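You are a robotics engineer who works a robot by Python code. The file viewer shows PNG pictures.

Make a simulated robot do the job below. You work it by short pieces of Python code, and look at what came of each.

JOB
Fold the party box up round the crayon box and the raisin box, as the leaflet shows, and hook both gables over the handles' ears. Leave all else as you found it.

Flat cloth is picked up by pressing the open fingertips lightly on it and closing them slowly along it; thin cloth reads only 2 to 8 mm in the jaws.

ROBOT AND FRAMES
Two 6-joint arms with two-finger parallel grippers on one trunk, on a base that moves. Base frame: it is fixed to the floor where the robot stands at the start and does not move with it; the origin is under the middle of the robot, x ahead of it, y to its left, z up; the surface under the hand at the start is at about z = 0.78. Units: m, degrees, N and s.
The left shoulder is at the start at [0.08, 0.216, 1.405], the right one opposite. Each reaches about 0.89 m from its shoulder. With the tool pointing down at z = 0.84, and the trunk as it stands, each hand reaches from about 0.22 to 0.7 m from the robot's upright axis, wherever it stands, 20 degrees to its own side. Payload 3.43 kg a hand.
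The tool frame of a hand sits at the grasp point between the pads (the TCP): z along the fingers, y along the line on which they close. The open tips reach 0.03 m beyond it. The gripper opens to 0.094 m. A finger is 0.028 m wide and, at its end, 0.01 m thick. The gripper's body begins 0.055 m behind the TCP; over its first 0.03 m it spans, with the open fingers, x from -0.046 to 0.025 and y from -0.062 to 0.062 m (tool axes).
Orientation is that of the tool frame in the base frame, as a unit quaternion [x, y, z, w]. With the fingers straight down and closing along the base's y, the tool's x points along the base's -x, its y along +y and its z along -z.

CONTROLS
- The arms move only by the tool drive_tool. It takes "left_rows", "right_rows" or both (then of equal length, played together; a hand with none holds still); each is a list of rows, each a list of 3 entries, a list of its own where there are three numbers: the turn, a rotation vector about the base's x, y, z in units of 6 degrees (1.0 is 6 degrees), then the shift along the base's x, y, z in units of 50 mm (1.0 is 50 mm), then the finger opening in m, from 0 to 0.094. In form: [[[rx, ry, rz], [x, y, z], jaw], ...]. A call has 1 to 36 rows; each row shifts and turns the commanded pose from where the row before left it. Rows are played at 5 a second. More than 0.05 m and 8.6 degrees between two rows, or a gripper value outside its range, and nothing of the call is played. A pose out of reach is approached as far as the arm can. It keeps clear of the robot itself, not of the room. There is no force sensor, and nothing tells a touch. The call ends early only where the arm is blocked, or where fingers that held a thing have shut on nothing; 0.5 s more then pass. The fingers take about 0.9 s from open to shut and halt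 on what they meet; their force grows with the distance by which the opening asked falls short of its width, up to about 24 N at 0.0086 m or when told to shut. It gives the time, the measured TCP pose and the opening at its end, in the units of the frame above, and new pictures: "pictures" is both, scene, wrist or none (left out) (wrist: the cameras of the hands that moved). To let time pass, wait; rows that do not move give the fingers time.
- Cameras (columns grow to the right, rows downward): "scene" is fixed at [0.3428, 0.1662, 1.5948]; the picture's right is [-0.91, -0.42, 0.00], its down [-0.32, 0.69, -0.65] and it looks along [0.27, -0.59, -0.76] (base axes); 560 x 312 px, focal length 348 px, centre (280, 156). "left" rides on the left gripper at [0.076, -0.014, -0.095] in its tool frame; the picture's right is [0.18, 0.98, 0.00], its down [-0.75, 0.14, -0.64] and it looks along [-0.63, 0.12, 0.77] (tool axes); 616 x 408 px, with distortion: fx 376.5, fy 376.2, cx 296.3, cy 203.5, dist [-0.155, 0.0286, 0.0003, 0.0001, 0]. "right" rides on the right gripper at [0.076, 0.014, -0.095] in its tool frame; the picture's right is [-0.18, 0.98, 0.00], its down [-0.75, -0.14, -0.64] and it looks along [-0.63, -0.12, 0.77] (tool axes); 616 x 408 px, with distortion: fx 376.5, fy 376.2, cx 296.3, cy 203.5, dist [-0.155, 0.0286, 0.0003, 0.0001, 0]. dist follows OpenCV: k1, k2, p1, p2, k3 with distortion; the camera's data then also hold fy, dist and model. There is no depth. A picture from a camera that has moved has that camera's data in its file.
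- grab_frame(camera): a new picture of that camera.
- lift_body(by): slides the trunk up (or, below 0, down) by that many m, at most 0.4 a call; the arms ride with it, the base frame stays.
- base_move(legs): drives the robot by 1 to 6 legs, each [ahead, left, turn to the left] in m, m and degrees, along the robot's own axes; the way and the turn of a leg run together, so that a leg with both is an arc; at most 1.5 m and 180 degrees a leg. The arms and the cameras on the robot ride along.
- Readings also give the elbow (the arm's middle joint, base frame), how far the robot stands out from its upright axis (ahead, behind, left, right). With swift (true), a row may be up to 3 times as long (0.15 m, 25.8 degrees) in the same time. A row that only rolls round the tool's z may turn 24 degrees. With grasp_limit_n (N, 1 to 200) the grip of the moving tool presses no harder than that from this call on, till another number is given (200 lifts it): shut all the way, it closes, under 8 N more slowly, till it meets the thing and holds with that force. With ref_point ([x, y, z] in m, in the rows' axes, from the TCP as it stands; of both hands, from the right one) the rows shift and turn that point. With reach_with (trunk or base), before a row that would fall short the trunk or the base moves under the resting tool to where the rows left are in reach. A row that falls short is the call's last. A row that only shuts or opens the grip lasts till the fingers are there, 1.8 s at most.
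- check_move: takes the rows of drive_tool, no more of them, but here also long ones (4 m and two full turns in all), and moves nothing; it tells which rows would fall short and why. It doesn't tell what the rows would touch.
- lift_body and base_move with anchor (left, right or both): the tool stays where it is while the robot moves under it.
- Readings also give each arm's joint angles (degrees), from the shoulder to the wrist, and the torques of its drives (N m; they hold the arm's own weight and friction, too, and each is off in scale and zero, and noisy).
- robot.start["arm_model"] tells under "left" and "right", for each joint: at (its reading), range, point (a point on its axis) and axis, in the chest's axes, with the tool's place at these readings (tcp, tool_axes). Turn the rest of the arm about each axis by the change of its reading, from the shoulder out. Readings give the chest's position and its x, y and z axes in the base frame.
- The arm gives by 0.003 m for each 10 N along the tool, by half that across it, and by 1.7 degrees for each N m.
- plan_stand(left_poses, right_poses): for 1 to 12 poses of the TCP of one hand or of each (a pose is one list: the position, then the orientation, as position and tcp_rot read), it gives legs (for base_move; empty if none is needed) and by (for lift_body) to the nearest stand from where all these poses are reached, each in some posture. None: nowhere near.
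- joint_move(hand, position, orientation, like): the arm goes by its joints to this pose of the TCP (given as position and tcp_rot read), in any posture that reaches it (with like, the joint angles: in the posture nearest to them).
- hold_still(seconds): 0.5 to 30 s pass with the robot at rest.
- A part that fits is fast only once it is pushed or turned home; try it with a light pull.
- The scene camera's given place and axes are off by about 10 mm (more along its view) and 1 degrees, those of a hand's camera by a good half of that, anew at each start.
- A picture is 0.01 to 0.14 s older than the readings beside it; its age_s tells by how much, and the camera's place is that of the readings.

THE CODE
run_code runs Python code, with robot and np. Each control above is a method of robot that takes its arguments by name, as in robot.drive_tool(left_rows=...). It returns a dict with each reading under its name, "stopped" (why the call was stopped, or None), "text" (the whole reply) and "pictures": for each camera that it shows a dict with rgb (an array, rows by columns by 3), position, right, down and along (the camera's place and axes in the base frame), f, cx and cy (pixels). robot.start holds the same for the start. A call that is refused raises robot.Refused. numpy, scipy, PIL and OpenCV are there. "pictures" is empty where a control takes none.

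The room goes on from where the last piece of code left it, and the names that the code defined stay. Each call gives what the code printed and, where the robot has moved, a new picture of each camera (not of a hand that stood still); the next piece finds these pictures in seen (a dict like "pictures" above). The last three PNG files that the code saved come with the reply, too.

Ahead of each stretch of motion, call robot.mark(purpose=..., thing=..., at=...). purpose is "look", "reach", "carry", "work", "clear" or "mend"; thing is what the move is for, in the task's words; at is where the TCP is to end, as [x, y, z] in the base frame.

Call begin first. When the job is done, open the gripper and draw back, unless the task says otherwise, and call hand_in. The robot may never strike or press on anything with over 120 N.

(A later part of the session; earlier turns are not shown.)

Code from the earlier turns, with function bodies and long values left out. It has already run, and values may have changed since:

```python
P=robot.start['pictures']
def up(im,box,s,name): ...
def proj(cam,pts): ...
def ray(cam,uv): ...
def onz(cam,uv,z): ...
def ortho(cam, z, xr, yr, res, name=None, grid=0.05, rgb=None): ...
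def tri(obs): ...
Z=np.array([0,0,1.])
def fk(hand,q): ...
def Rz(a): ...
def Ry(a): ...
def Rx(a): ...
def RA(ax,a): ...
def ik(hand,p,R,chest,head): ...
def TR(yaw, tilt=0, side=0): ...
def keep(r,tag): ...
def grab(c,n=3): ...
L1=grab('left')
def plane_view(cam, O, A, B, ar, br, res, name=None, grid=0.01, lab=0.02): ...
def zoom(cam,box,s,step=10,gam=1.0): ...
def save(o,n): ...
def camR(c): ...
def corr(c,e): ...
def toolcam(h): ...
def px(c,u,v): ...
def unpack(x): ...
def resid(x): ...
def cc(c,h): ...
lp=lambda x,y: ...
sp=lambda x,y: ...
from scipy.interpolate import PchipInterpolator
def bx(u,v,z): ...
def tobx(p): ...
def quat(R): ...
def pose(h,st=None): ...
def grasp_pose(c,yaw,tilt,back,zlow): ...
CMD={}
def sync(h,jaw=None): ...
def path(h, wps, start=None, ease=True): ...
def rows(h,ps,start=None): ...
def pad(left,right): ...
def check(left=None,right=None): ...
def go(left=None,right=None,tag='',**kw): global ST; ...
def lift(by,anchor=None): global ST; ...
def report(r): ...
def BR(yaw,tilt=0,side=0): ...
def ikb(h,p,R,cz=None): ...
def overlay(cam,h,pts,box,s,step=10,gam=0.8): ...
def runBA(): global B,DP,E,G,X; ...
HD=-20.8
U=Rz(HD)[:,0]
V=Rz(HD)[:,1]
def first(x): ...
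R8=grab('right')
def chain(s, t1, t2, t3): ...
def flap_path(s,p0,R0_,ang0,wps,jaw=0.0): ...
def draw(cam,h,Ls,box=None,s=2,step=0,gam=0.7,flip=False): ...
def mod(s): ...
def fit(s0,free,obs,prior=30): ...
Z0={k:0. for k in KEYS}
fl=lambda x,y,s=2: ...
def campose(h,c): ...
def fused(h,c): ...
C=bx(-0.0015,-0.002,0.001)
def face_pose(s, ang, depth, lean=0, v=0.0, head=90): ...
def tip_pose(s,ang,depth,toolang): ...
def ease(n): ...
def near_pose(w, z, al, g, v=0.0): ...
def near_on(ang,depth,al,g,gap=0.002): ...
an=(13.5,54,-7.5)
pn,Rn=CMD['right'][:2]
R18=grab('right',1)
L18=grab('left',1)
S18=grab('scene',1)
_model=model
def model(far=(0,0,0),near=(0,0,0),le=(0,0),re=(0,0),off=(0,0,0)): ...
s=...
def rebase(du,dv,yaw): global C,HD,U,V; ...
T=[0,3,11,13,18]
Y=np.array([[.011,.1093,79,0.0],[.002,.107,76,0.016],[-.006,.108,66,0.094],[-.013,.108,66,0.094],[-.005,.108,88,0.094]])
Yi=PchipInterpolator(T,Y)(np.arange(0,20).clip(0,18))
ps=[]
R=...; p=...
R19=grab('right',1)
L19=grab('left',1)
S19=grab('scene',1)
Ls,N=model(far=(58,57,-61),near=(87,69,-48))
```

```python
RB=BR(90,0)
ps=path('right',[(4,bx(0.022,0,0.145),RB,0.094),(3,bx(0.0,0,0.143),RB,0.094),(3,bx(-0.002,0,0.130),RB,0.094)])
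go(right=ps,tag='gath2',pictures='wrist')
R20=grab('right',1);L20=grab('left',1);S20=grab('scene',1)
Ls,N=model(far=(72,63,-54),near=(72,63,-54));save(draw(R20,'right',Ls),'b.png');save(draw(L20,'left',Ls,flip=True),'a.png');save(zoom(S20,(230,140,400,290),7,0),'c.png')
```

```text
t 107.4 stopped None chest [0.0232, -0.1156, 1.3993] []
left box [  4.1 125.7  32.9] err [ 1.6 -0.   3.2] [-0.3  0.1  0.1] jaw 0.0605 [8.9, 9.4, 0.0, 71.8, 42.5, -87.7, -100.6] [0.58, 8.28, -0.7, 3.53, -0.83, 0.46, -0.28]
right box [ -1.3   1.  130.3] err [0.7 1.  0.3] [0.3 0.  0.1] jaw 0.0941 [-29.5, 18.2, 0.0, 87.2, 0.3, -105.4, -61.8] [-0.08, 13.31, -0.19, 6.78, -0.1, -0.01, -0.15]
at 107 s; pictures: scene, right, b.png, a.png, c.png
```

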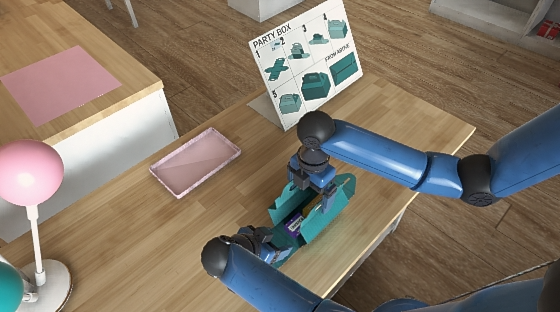

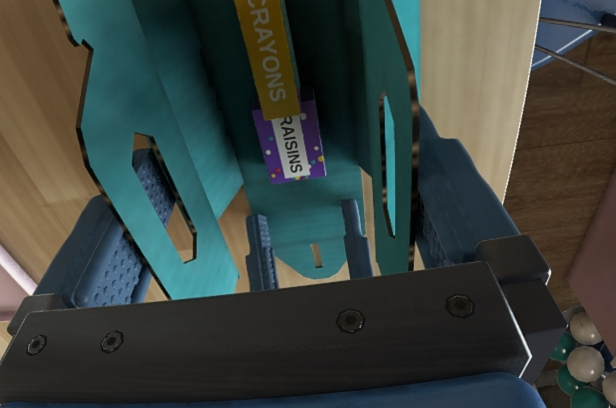

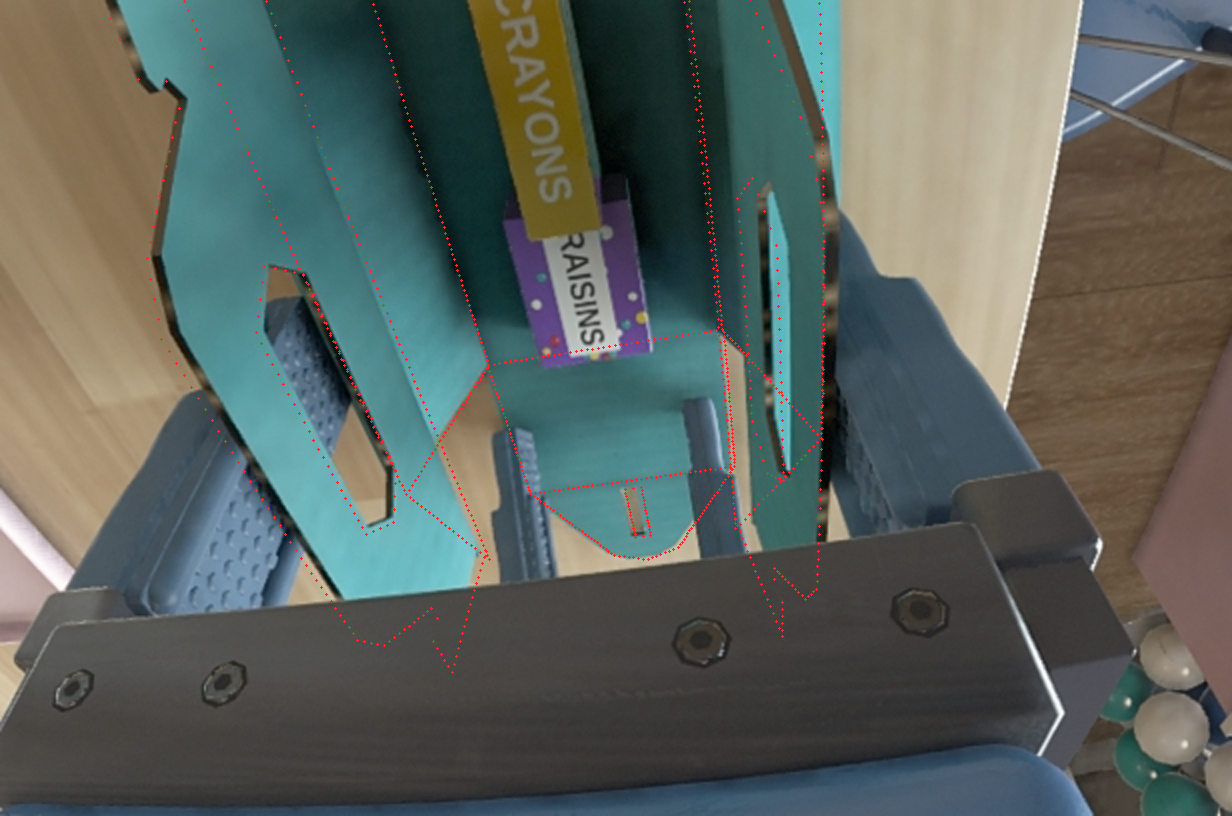

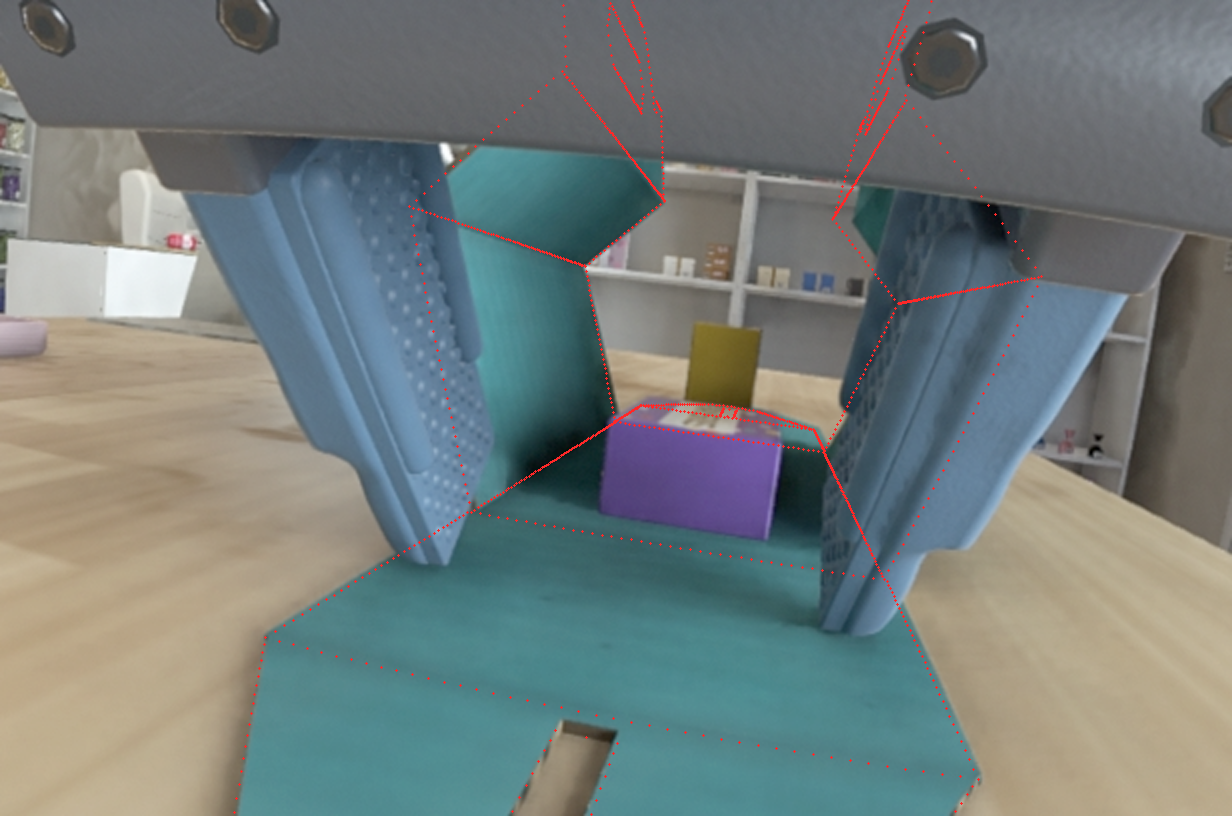

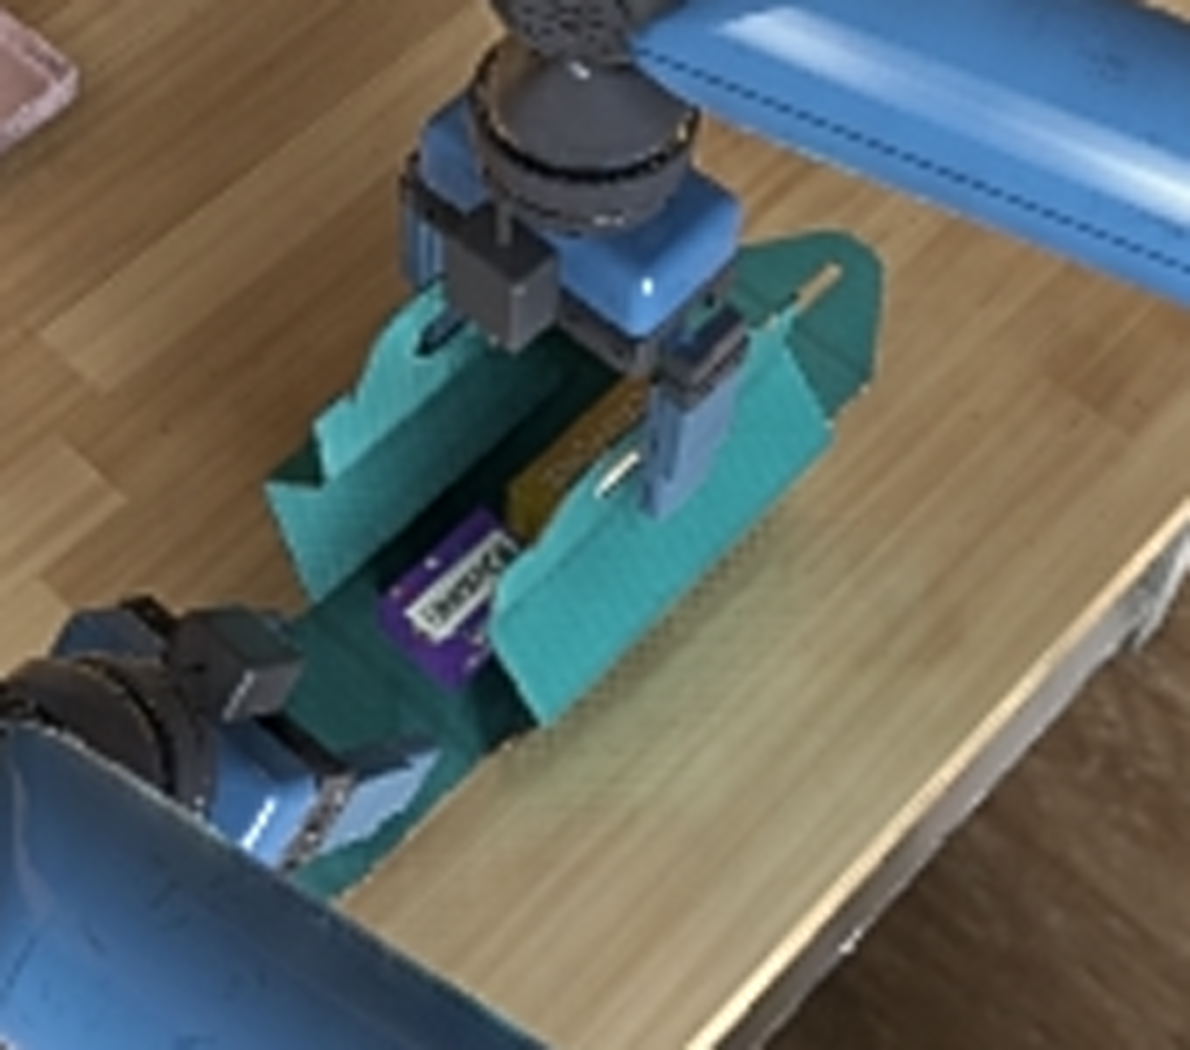

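```python
ps=path('right',[(4,bx(-0.002,0,0.126),RB,0.04),(4,bx(-0.002,0,0.119),RB,0.0),(2,None,None,0.0)])
go(right=ps,tag='gath3',pictures='wrist',grasp_limit_n=24)
R21=grab('right',1);L21=grab('left',1);S21=grab('scene',1)
Ls,N=model(far=(92,66,-68),near=(92,66,-68));save(draw(R21,'right',Ls),'b.png');save(draw(L21,'left',Ls,flip=True),'a.png');save(zoom(S21,(230,140,400,290),7,0),'c.png')
```

```text
t 111.3 stopped None chest [0.0232, -0.1157, 1.3993] []
left box [  4.1 125.7  32.9] err [ 1.6 -0.   3.2] [-0.3  0.1  0.1] jaw 0.0605 [9.0, 9.4, 0.0, 71.8, 42.5, -87.8, -100.6] [0.63, 8.01, -0.55, 3.87, -0.82, 0.48, -0.25]
right box [ -1.7   0.4 119.2] err [0.3 0.4 0.2] [-0.  -0.2 -0.2] jaw 0.0078 [-29.7, 17.8, 0.0, 85.5, 0.0, -103.3, -61.4] [-0.43, 13.16, -0.11, 6.94, 0.0, -0.11, -0.24]
at 111 s; pictures: scene, right, b.png, a.png, c.png
```

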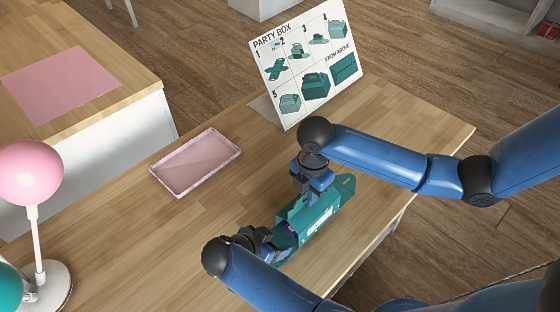

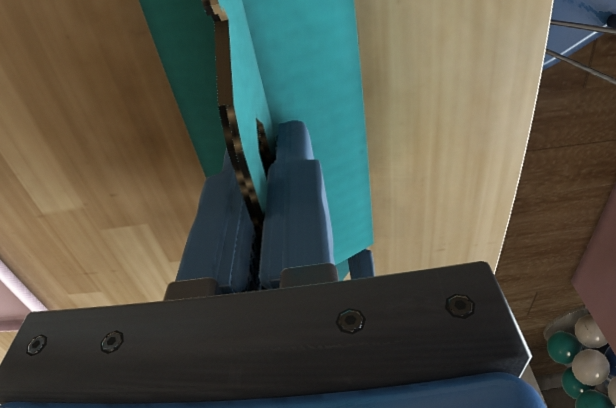

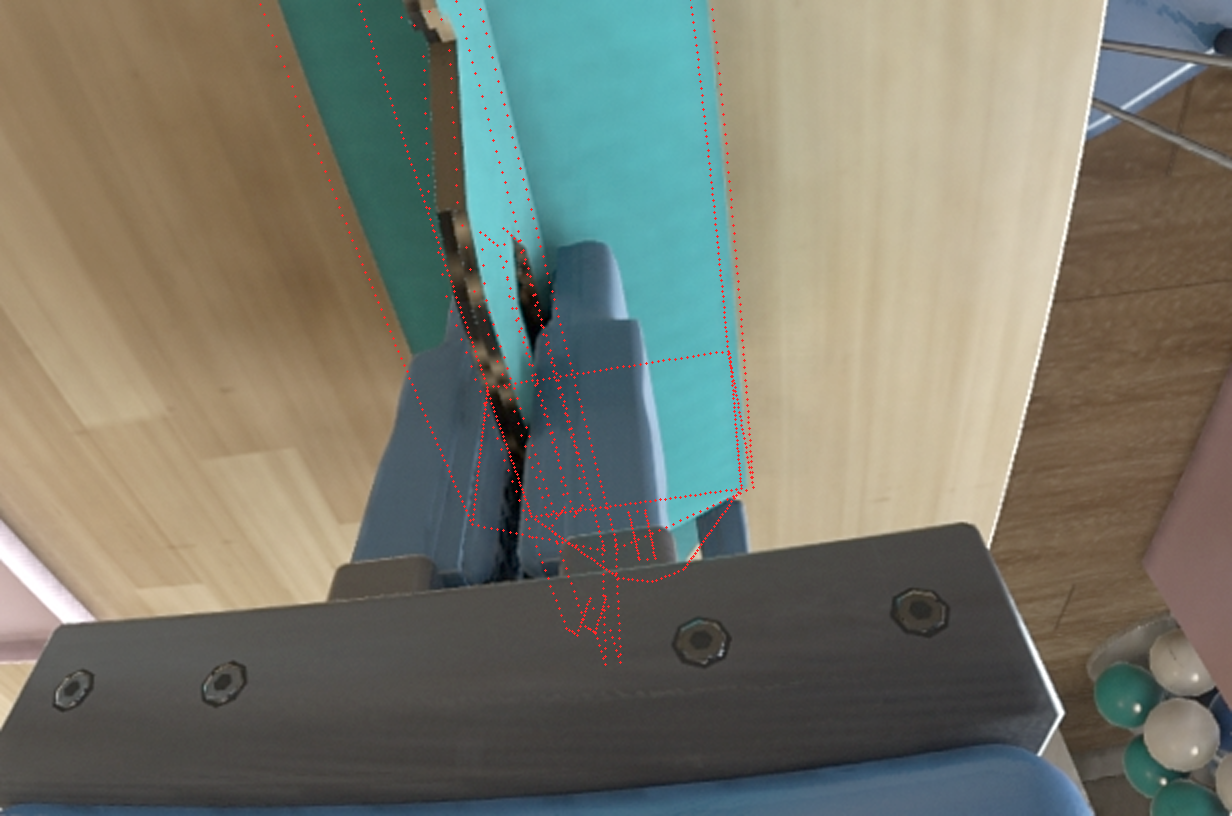

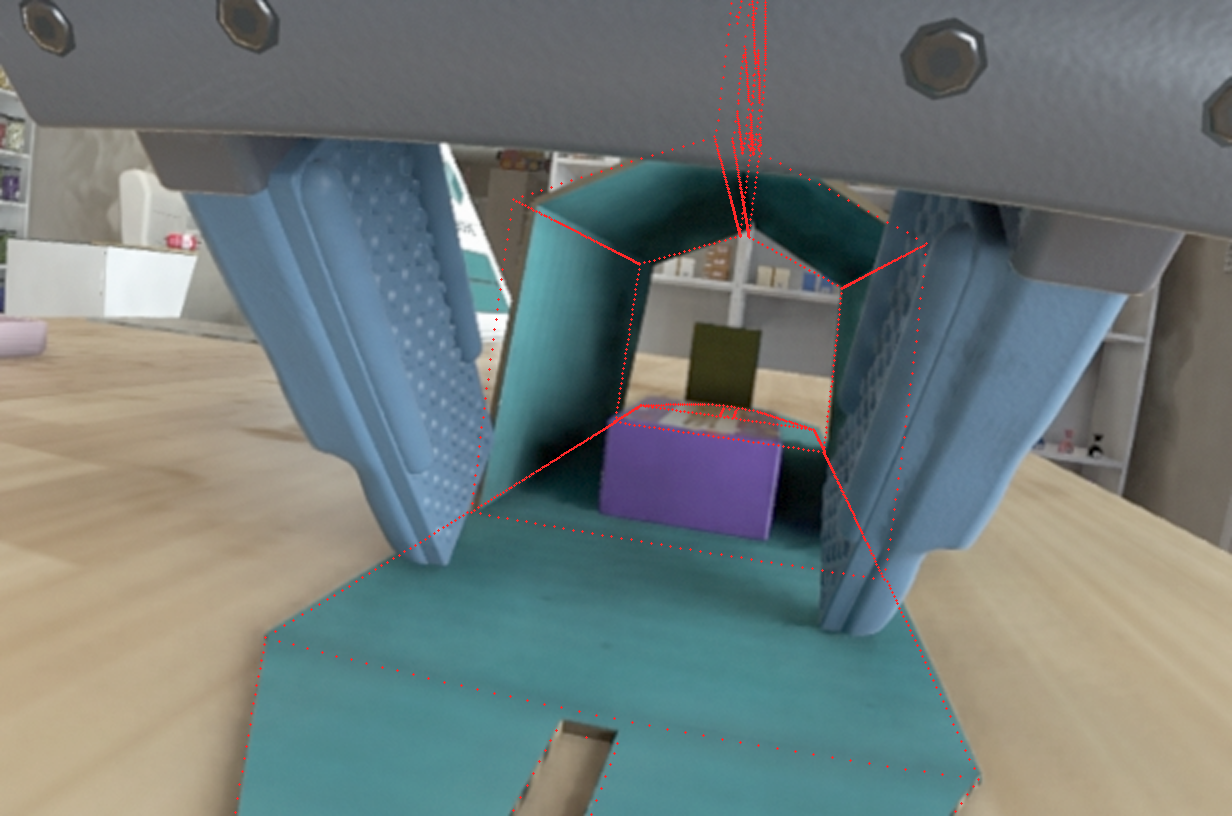

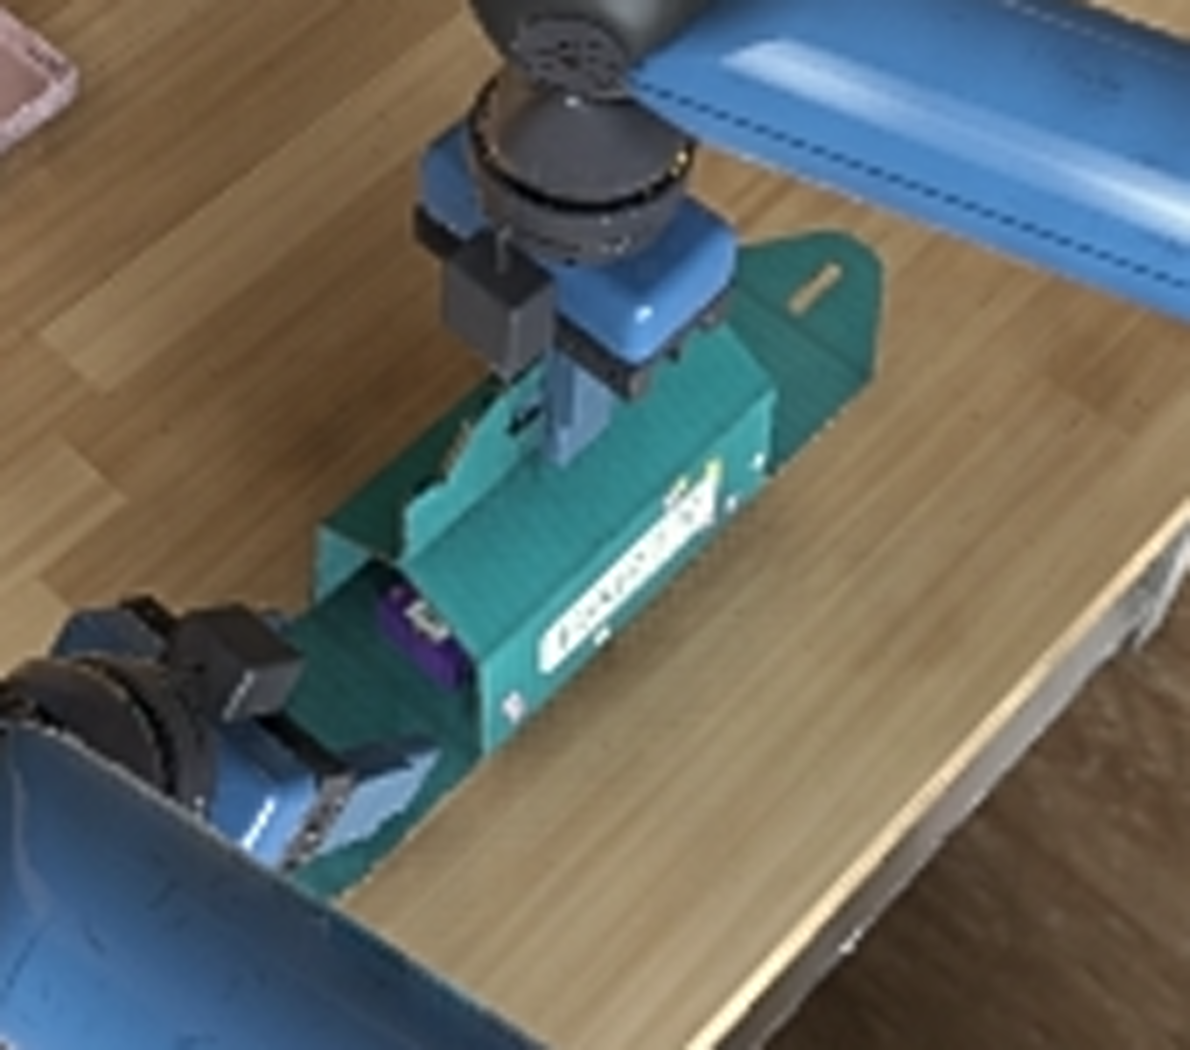

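```python
a=plane_view(cc(R20,'right'),C+0.002*Z,U,V,(-0.06,0.06),(0.06,0.22),0.0003)
b=plane_view(cc(L21,'left'),C+0.002*Z,U,V,(-0.06,0.06),(0.06,0.22),0.0003)
c=plane_view(cc(L1,'left'),C+0.001*Z,U,V,(-0.06,0.06),(0.06,0.22),0.0003)
d=plane_view(cc(P['left'],'left'),C+0.001*Z,U,V,(-0.06,0.06),(0.06,0.22),0.0003)
save(np.vstack([np.hstack([a,b]),np.hstack([c,d])]),'a.png')
plane_view(cc(R8,'right'),C+0.001*Z,U,V,(0.14,0.215),(-0.09,0.09),0.00015,'b.png',0.005,0.01)
save(zoom(R21,(180,0,330,230),5,0,0.6),'c.png')
```

```text
at 111 s; pictures: a.png, b.png, c.png
```

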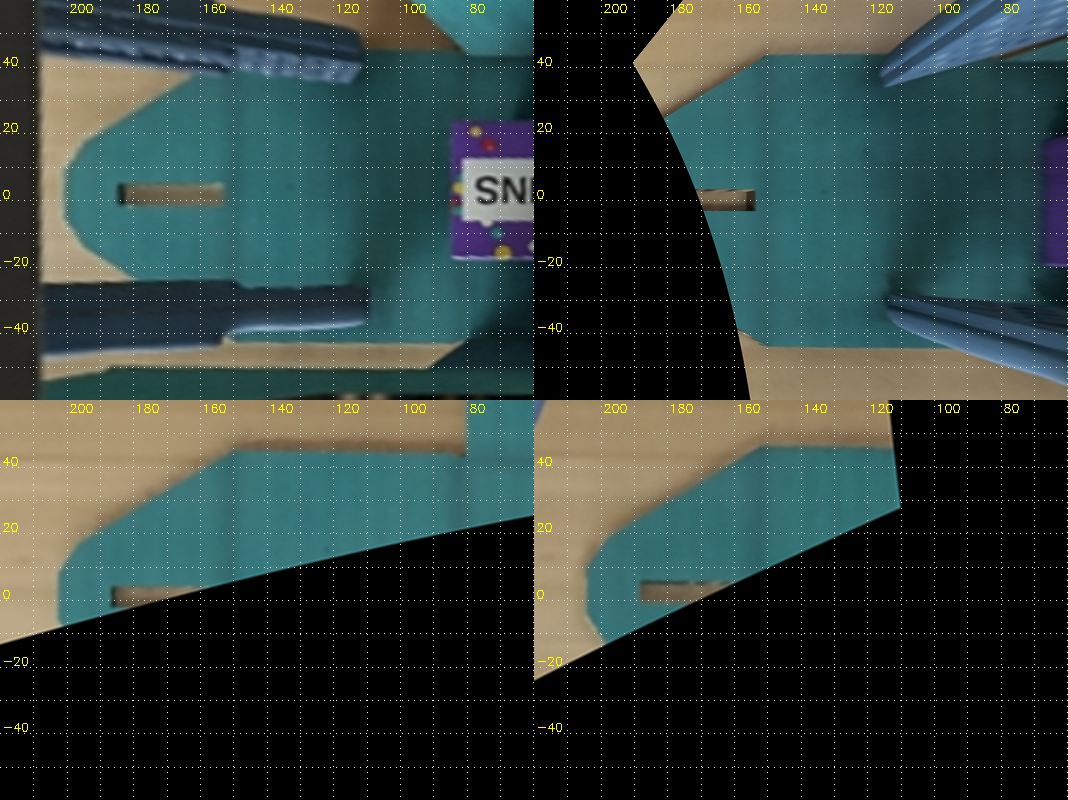

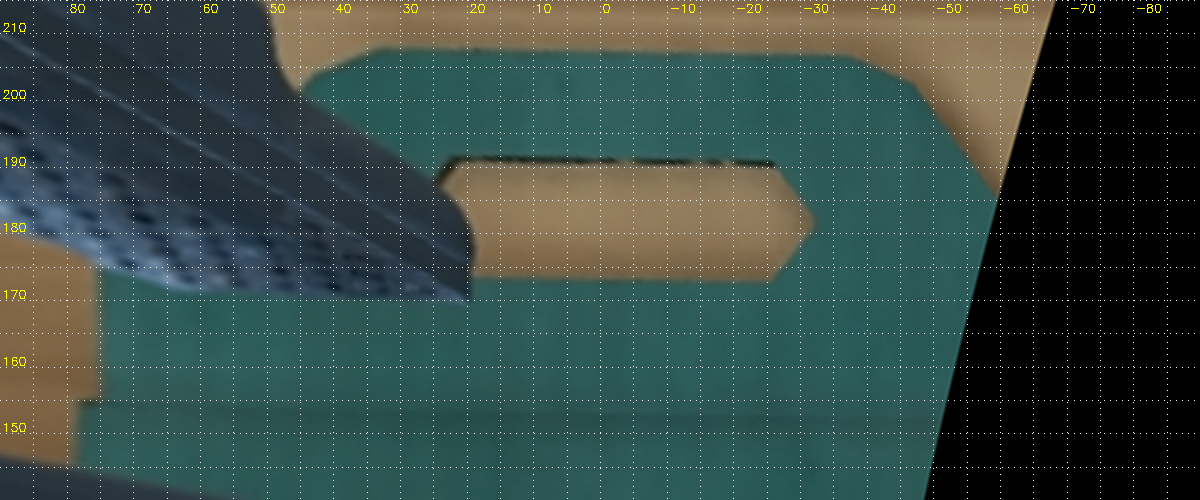

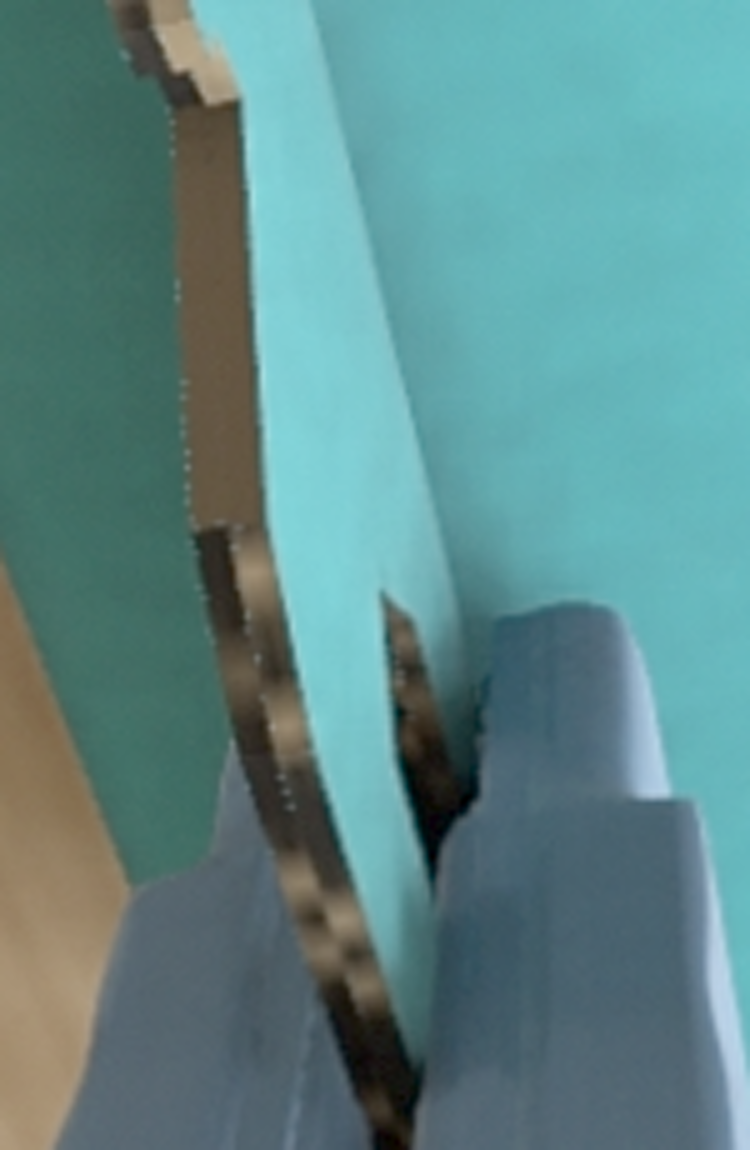

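```python
RLw=BR(-90,44)
lp_=path('left',[(2,bx(0.001,0.135,0.044),None,0.05),(6,bx(-0.001,0.245,0.037),RLw,0.016)])
rp=path('right',[(6,None,None,0.0),(7,bx(-0.002,0,0.177),RB,0.0)])
check(left=lp_,right=rp)
robot.mark(purpose='reach',thing="party box's left end flap (from beneath)",at=bx(0,0.2,0.037).tolist())
go(left=lp_,right=rp,tag='liftbox',pictures='wrist')
L22=grab('left',1);S22=grab('scene',1)
save(draw(L22,'left',[],flip=True),'a.png');save(zoom(S22,(210,140,380,290),7,0),'c.png')
```

```text
left_rows 13 max deg 0.5 mm 26
right_rows 13 max deg 0.0 mm 12
every row is in reach
t 114.8 stopped None chest [0.0238, -0.1179, 1.3986] []
left box [ -0.  244.8  36.9] err [ 1.  -0.2 -0.1] [0.2 0.2 0.2] jaw 0.0153 [25.0, 15.4, 0.0, 63.7, 39.8, -98.0, -114.7] [0.0, 13.17, -0.76, 6.23, 0.76, -0.16, -0.17]
right box [ -1.8  -0.8 176.3] err [ 0.2 -0.8 -0.7] [-0.1 -0.1  0.1] jaw 0.0077 [-29.6, 19.6, 0.0, 93.7, 0.0, -113.2, -61.7] [0.2, 13.8, 0.29, 6.96, -0.03, 0.0, -0.18]
at 115 s; pictures: scene, right, left, a.png, c.png
```

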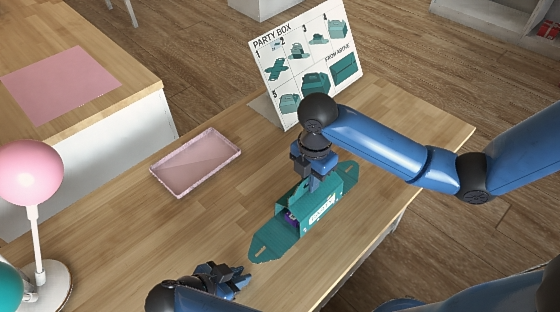

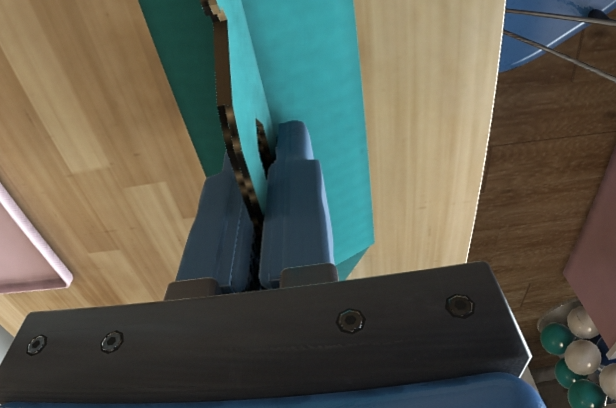

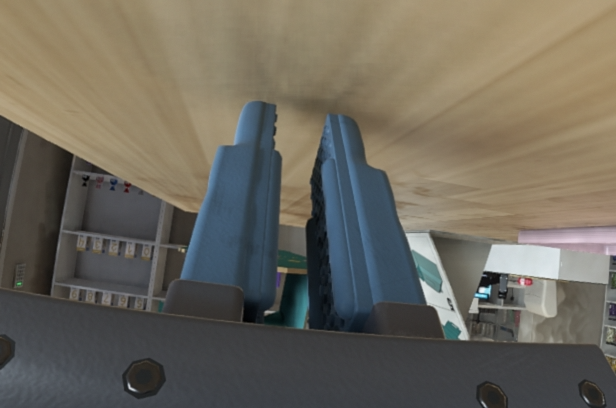

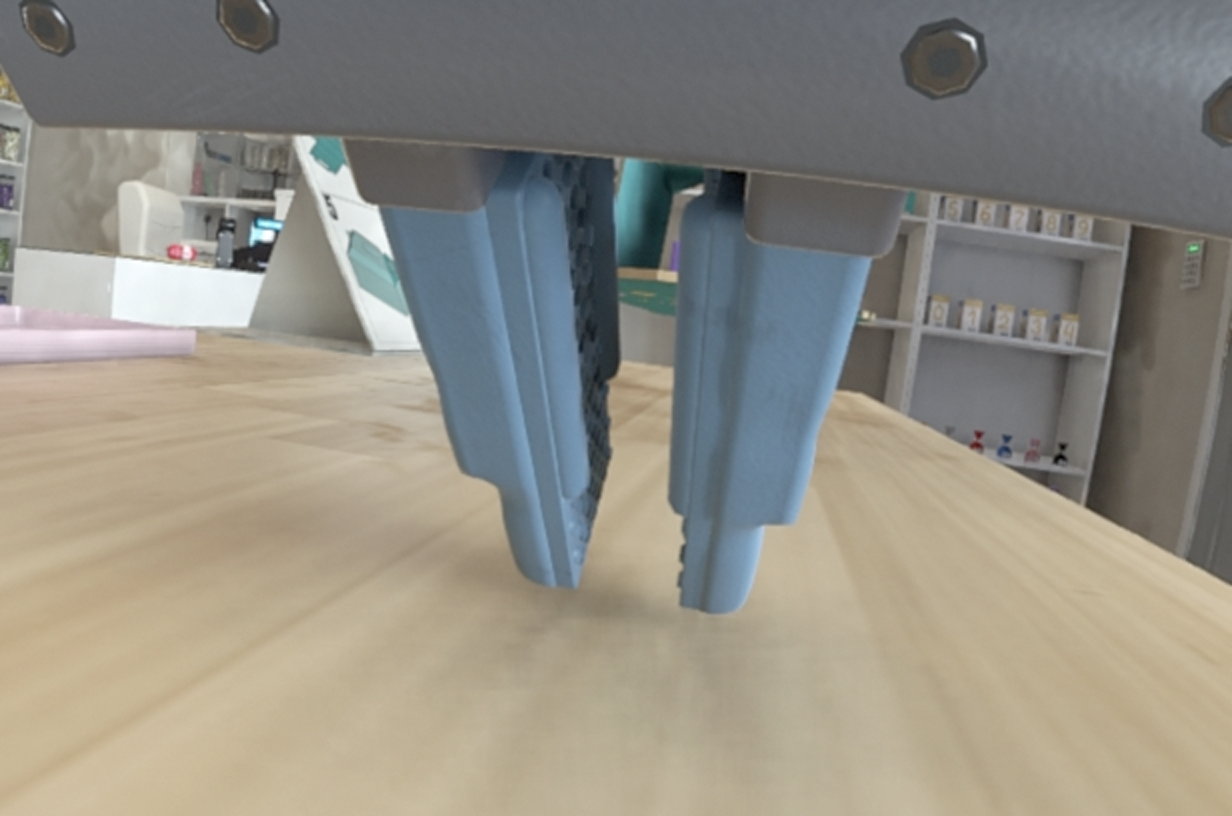

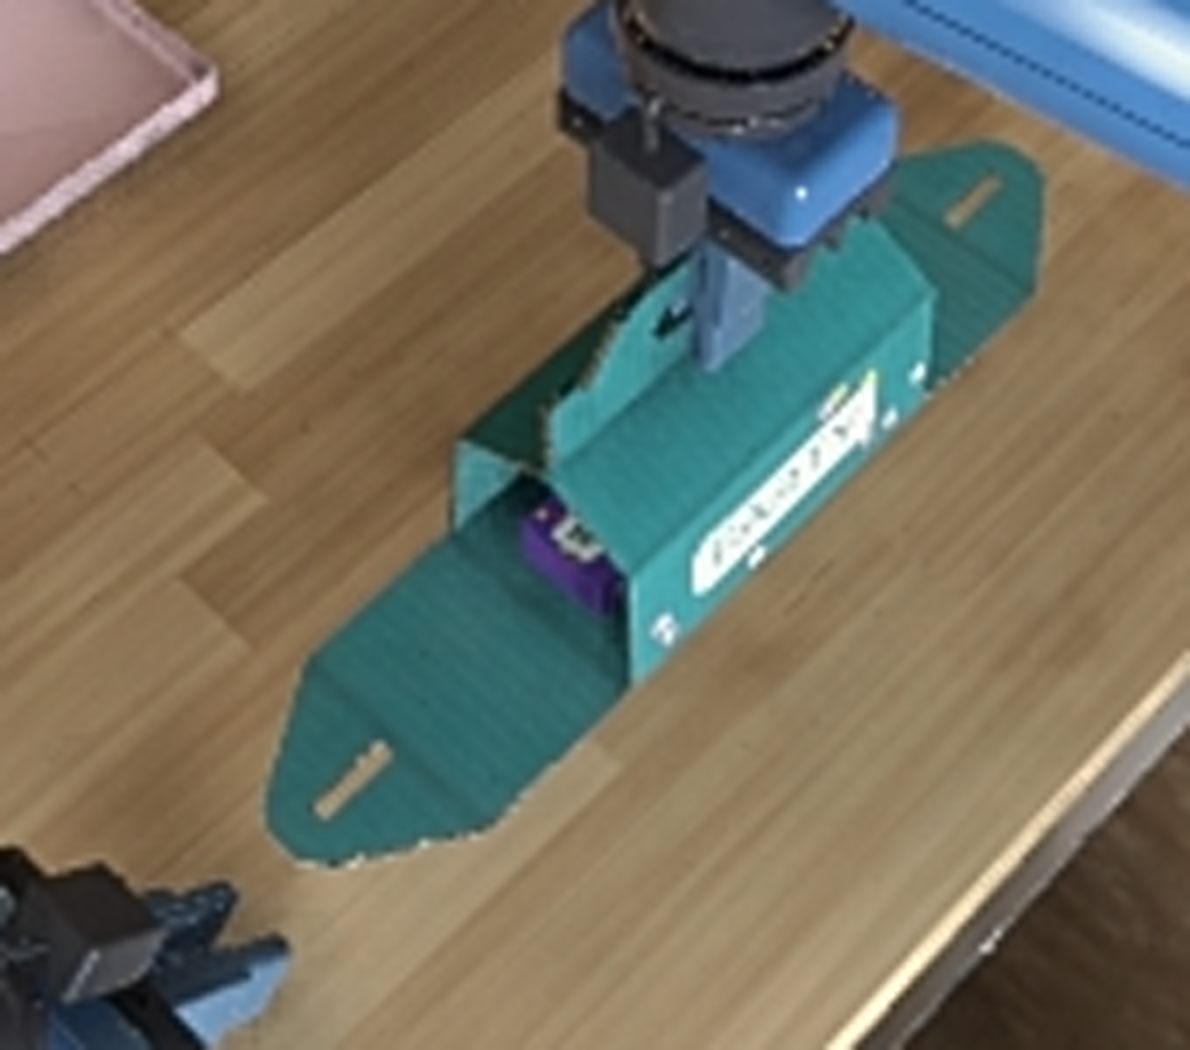

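```python
EB,EH=0.081,0.069
def gable_pt(s,t1,t2,h,out=0.0008):
    a=np.radians([t1,t1+t2])
    return np.array([s*(EB+EH*np.cos(a[0])+h*np.cos(a[1])+out*np.sin(a[1])),0.001+EH*np.sin(a[0])+h*np.sin(a[1])-out*np.cos(a[1])])
def k_pose(s,K,u=0.0,lean=44):
    R=BR(-90*s,lean);return bx(u,K[0],K[1])-R@np.array([-0.014,0,0.03]),R
def push_K(s,t1,t2,h):
    if t1+t2>=46: return gable_pt(s,t1,t2,h)
    return gable_pt(s,t1,t2,0.049)-(0.049-h)*np.array([s*np.cos(np.radians(46)),np.sin(np.radians(46))])
h0=0.018;g=0.024
K0=push_K(1,0,0,h0)+[0,0.050];print(K0)
lp_=path('left',[(5,)+k_pose(1,K0-[0,0.002],-0.002)+(g,)]);rp=[CMD['right']]*5
for e in ease(20):
    t1=76*e;t2=15*e**0.8;zr=0.177+(0.1005-0.177)*e;zb=max(0,0.050-(0.177-zr)*0.93)
    lp_.append(k_pose(1,push_K(1,t1,t2,h0)+[0,zb],-0.002)+(g,));rp.append((bx(-0.002,0,zr),RB,0.0))
print(np.round([tobx(q[0])[1:] for q in lp_],3).tolist())
check(left=lp_,right=rp)
robot.mark(purpose='work',thing="party box's left end wall and gable",at=lp_[-1][0].tolist())
go(left=lp_,right=rp,tag='lend1',pictures='wrist')
L23=grab('left',1);S23=grab('scene',1)
Ls,N=model(far=(90,90,-90),near=(90,90,-90),le=(76,15),off=(-.0015,0,0))
save(draw(L23,'left',Ls,flip=True),'a.png');save(zoom(S23,(230,140,400,290),7,0),'c.png')
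```

```text
[0.1775 0.0279]
[[0.241, 0.037], [0.232, 0.037], [0.221, 0.037], [0.212, 0.038], [0.208, 0.038], [0.208, 0.041], [0.208, 0.043], [0.208, 0.046], [0.207, 0.051], [0.205, 0.056], [0.203, 0.061], [0.199, 0.067], [0.193, 0.073], [0.187, 0.078], [0.179, 0.082], [0.173, 0.084], [0.167, 0.084], [0.16, 0.085], [0.153, 0.089], [0.147, 0.092], [0.141, 0.095], [0.136, 0.096], [0.132, 0.097], [0.13, 0.098], [0.129, 0.098]]
left_rows 25 max deg 0.0 mm 11
right_rows 25 max deg 0.0 mm 6
every row is in reach
t 120.1 stopped None chest [0.0233, -0.1178, 1.3986] []
left box [ -2.5 128.9  97.8] err [-0.5 -0.2 -0. ] [0.2 0.  0. ] jaw 0.0243 [9.8, 7.4, 0.0, 85.7, 43.8, -98.3, -93.8] [0.12, 11.51, -0.53, 6.89, 0.94, 0.14, -0.18]
right box [ -1.1  -0.8 103.4] err [ 0.9 -0.8  2.9] [-0.1 -0.1  0.1] jaw 0.0077 [-29.6, 17.5, 0.0, 83.0, 0.0, -100.5, -61.7] [-0.1, 11.82, 0.1, 5.89, 0.11, 0.2, -0.12]
at 120 s; pictures: scene, right, left, a.png, c.png
```

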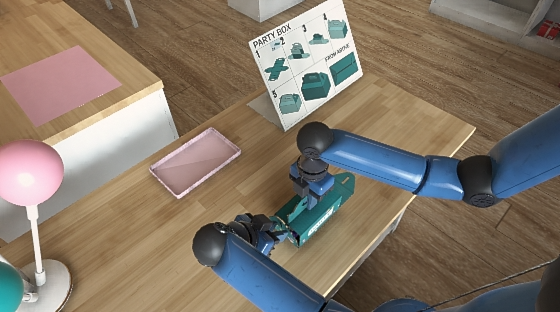

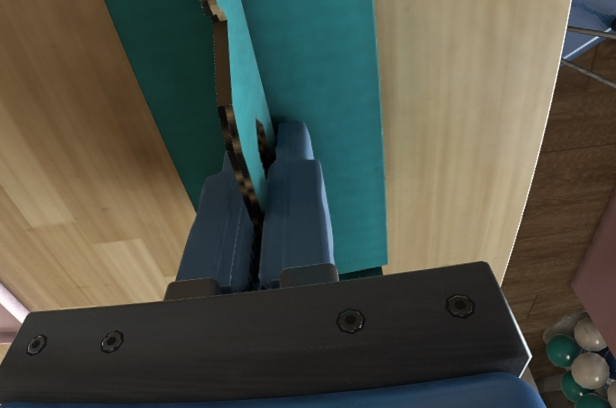

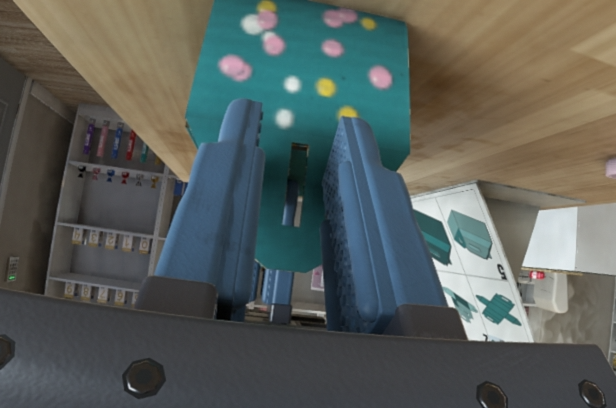

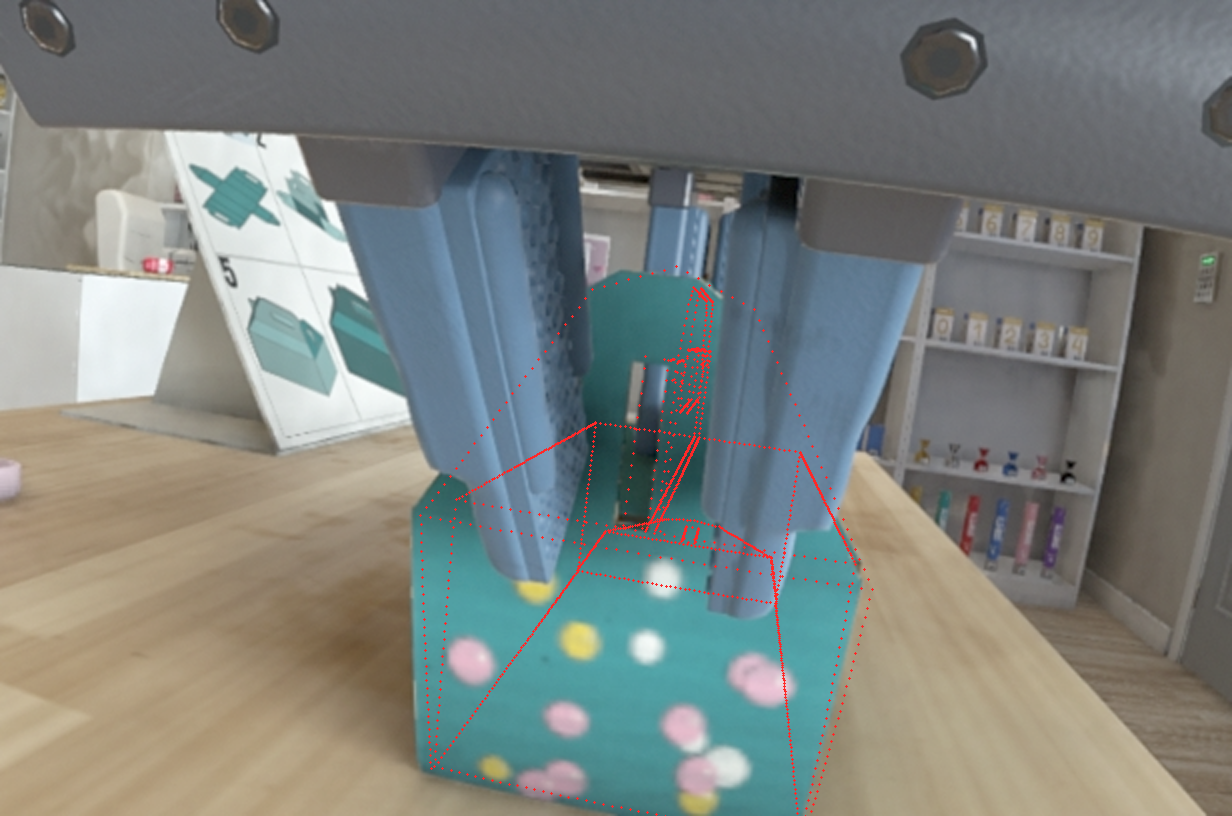

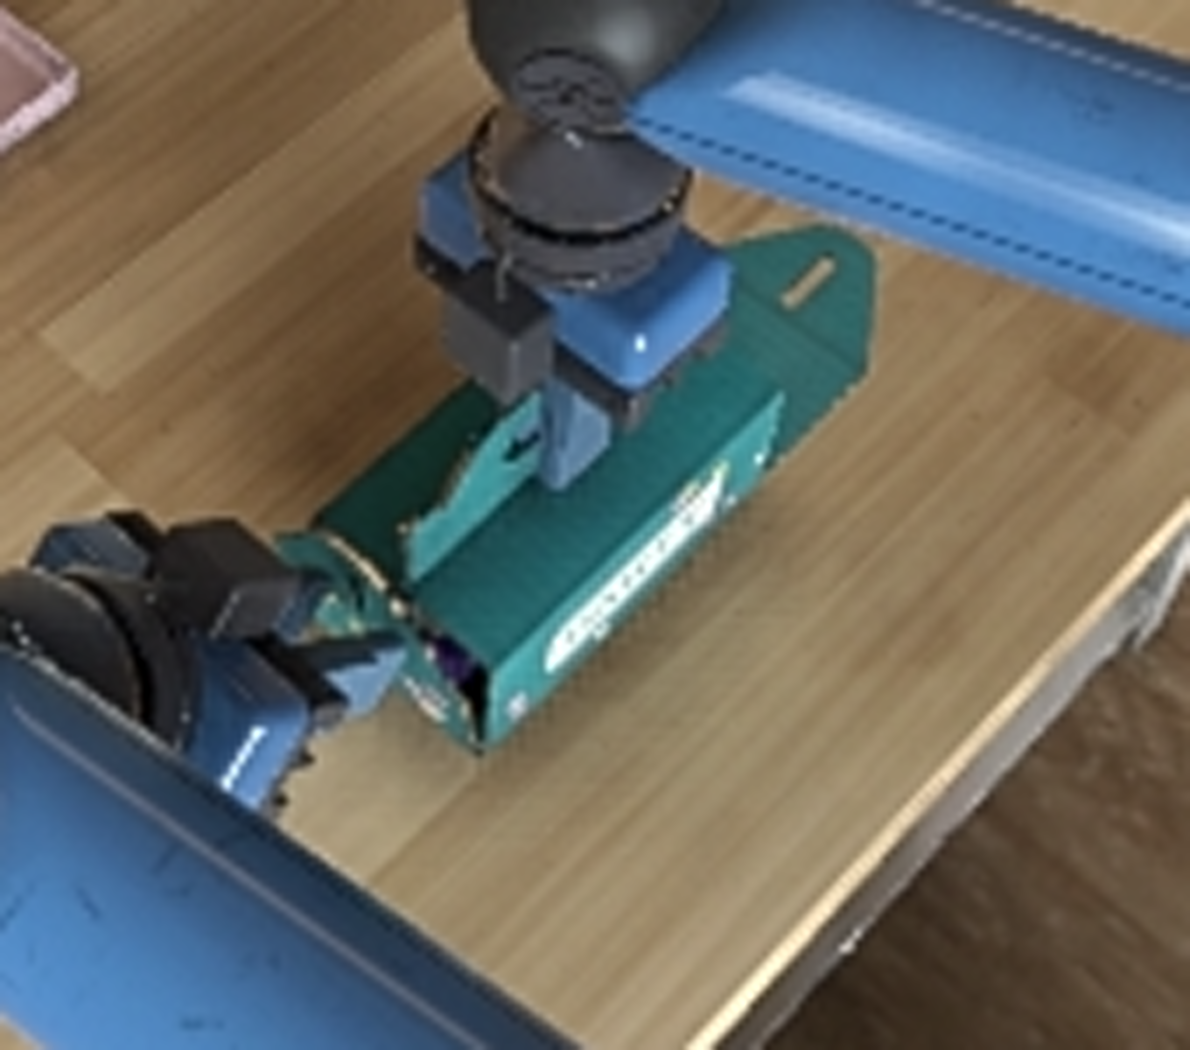

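```python
L23=grab('left',3);R23=grab('right',3)
save(zoom(L23,(240,125,340,330),6,10,0.6),'a.png');save(draw(R23,'right',Ls,(320,220,420,300),10,10),'b.png')
Lc=cc(L23,'left')
a=plane_view(Lc,bx(0,0.098,0),Z,U,(0.05,0.17),(-0.05,0.05),0.00017,None,0.005,0.01)
b=plane_view(Lc,bx(0,0.014,0),Z,U,(0.05,0.17),(-0.05,0.05),0.00017,None,0.005,0.01)
save(np.hstack([a,b]),'c.png')
```

```text
at 120 s; pictures: a.png, b.png, c.png
```

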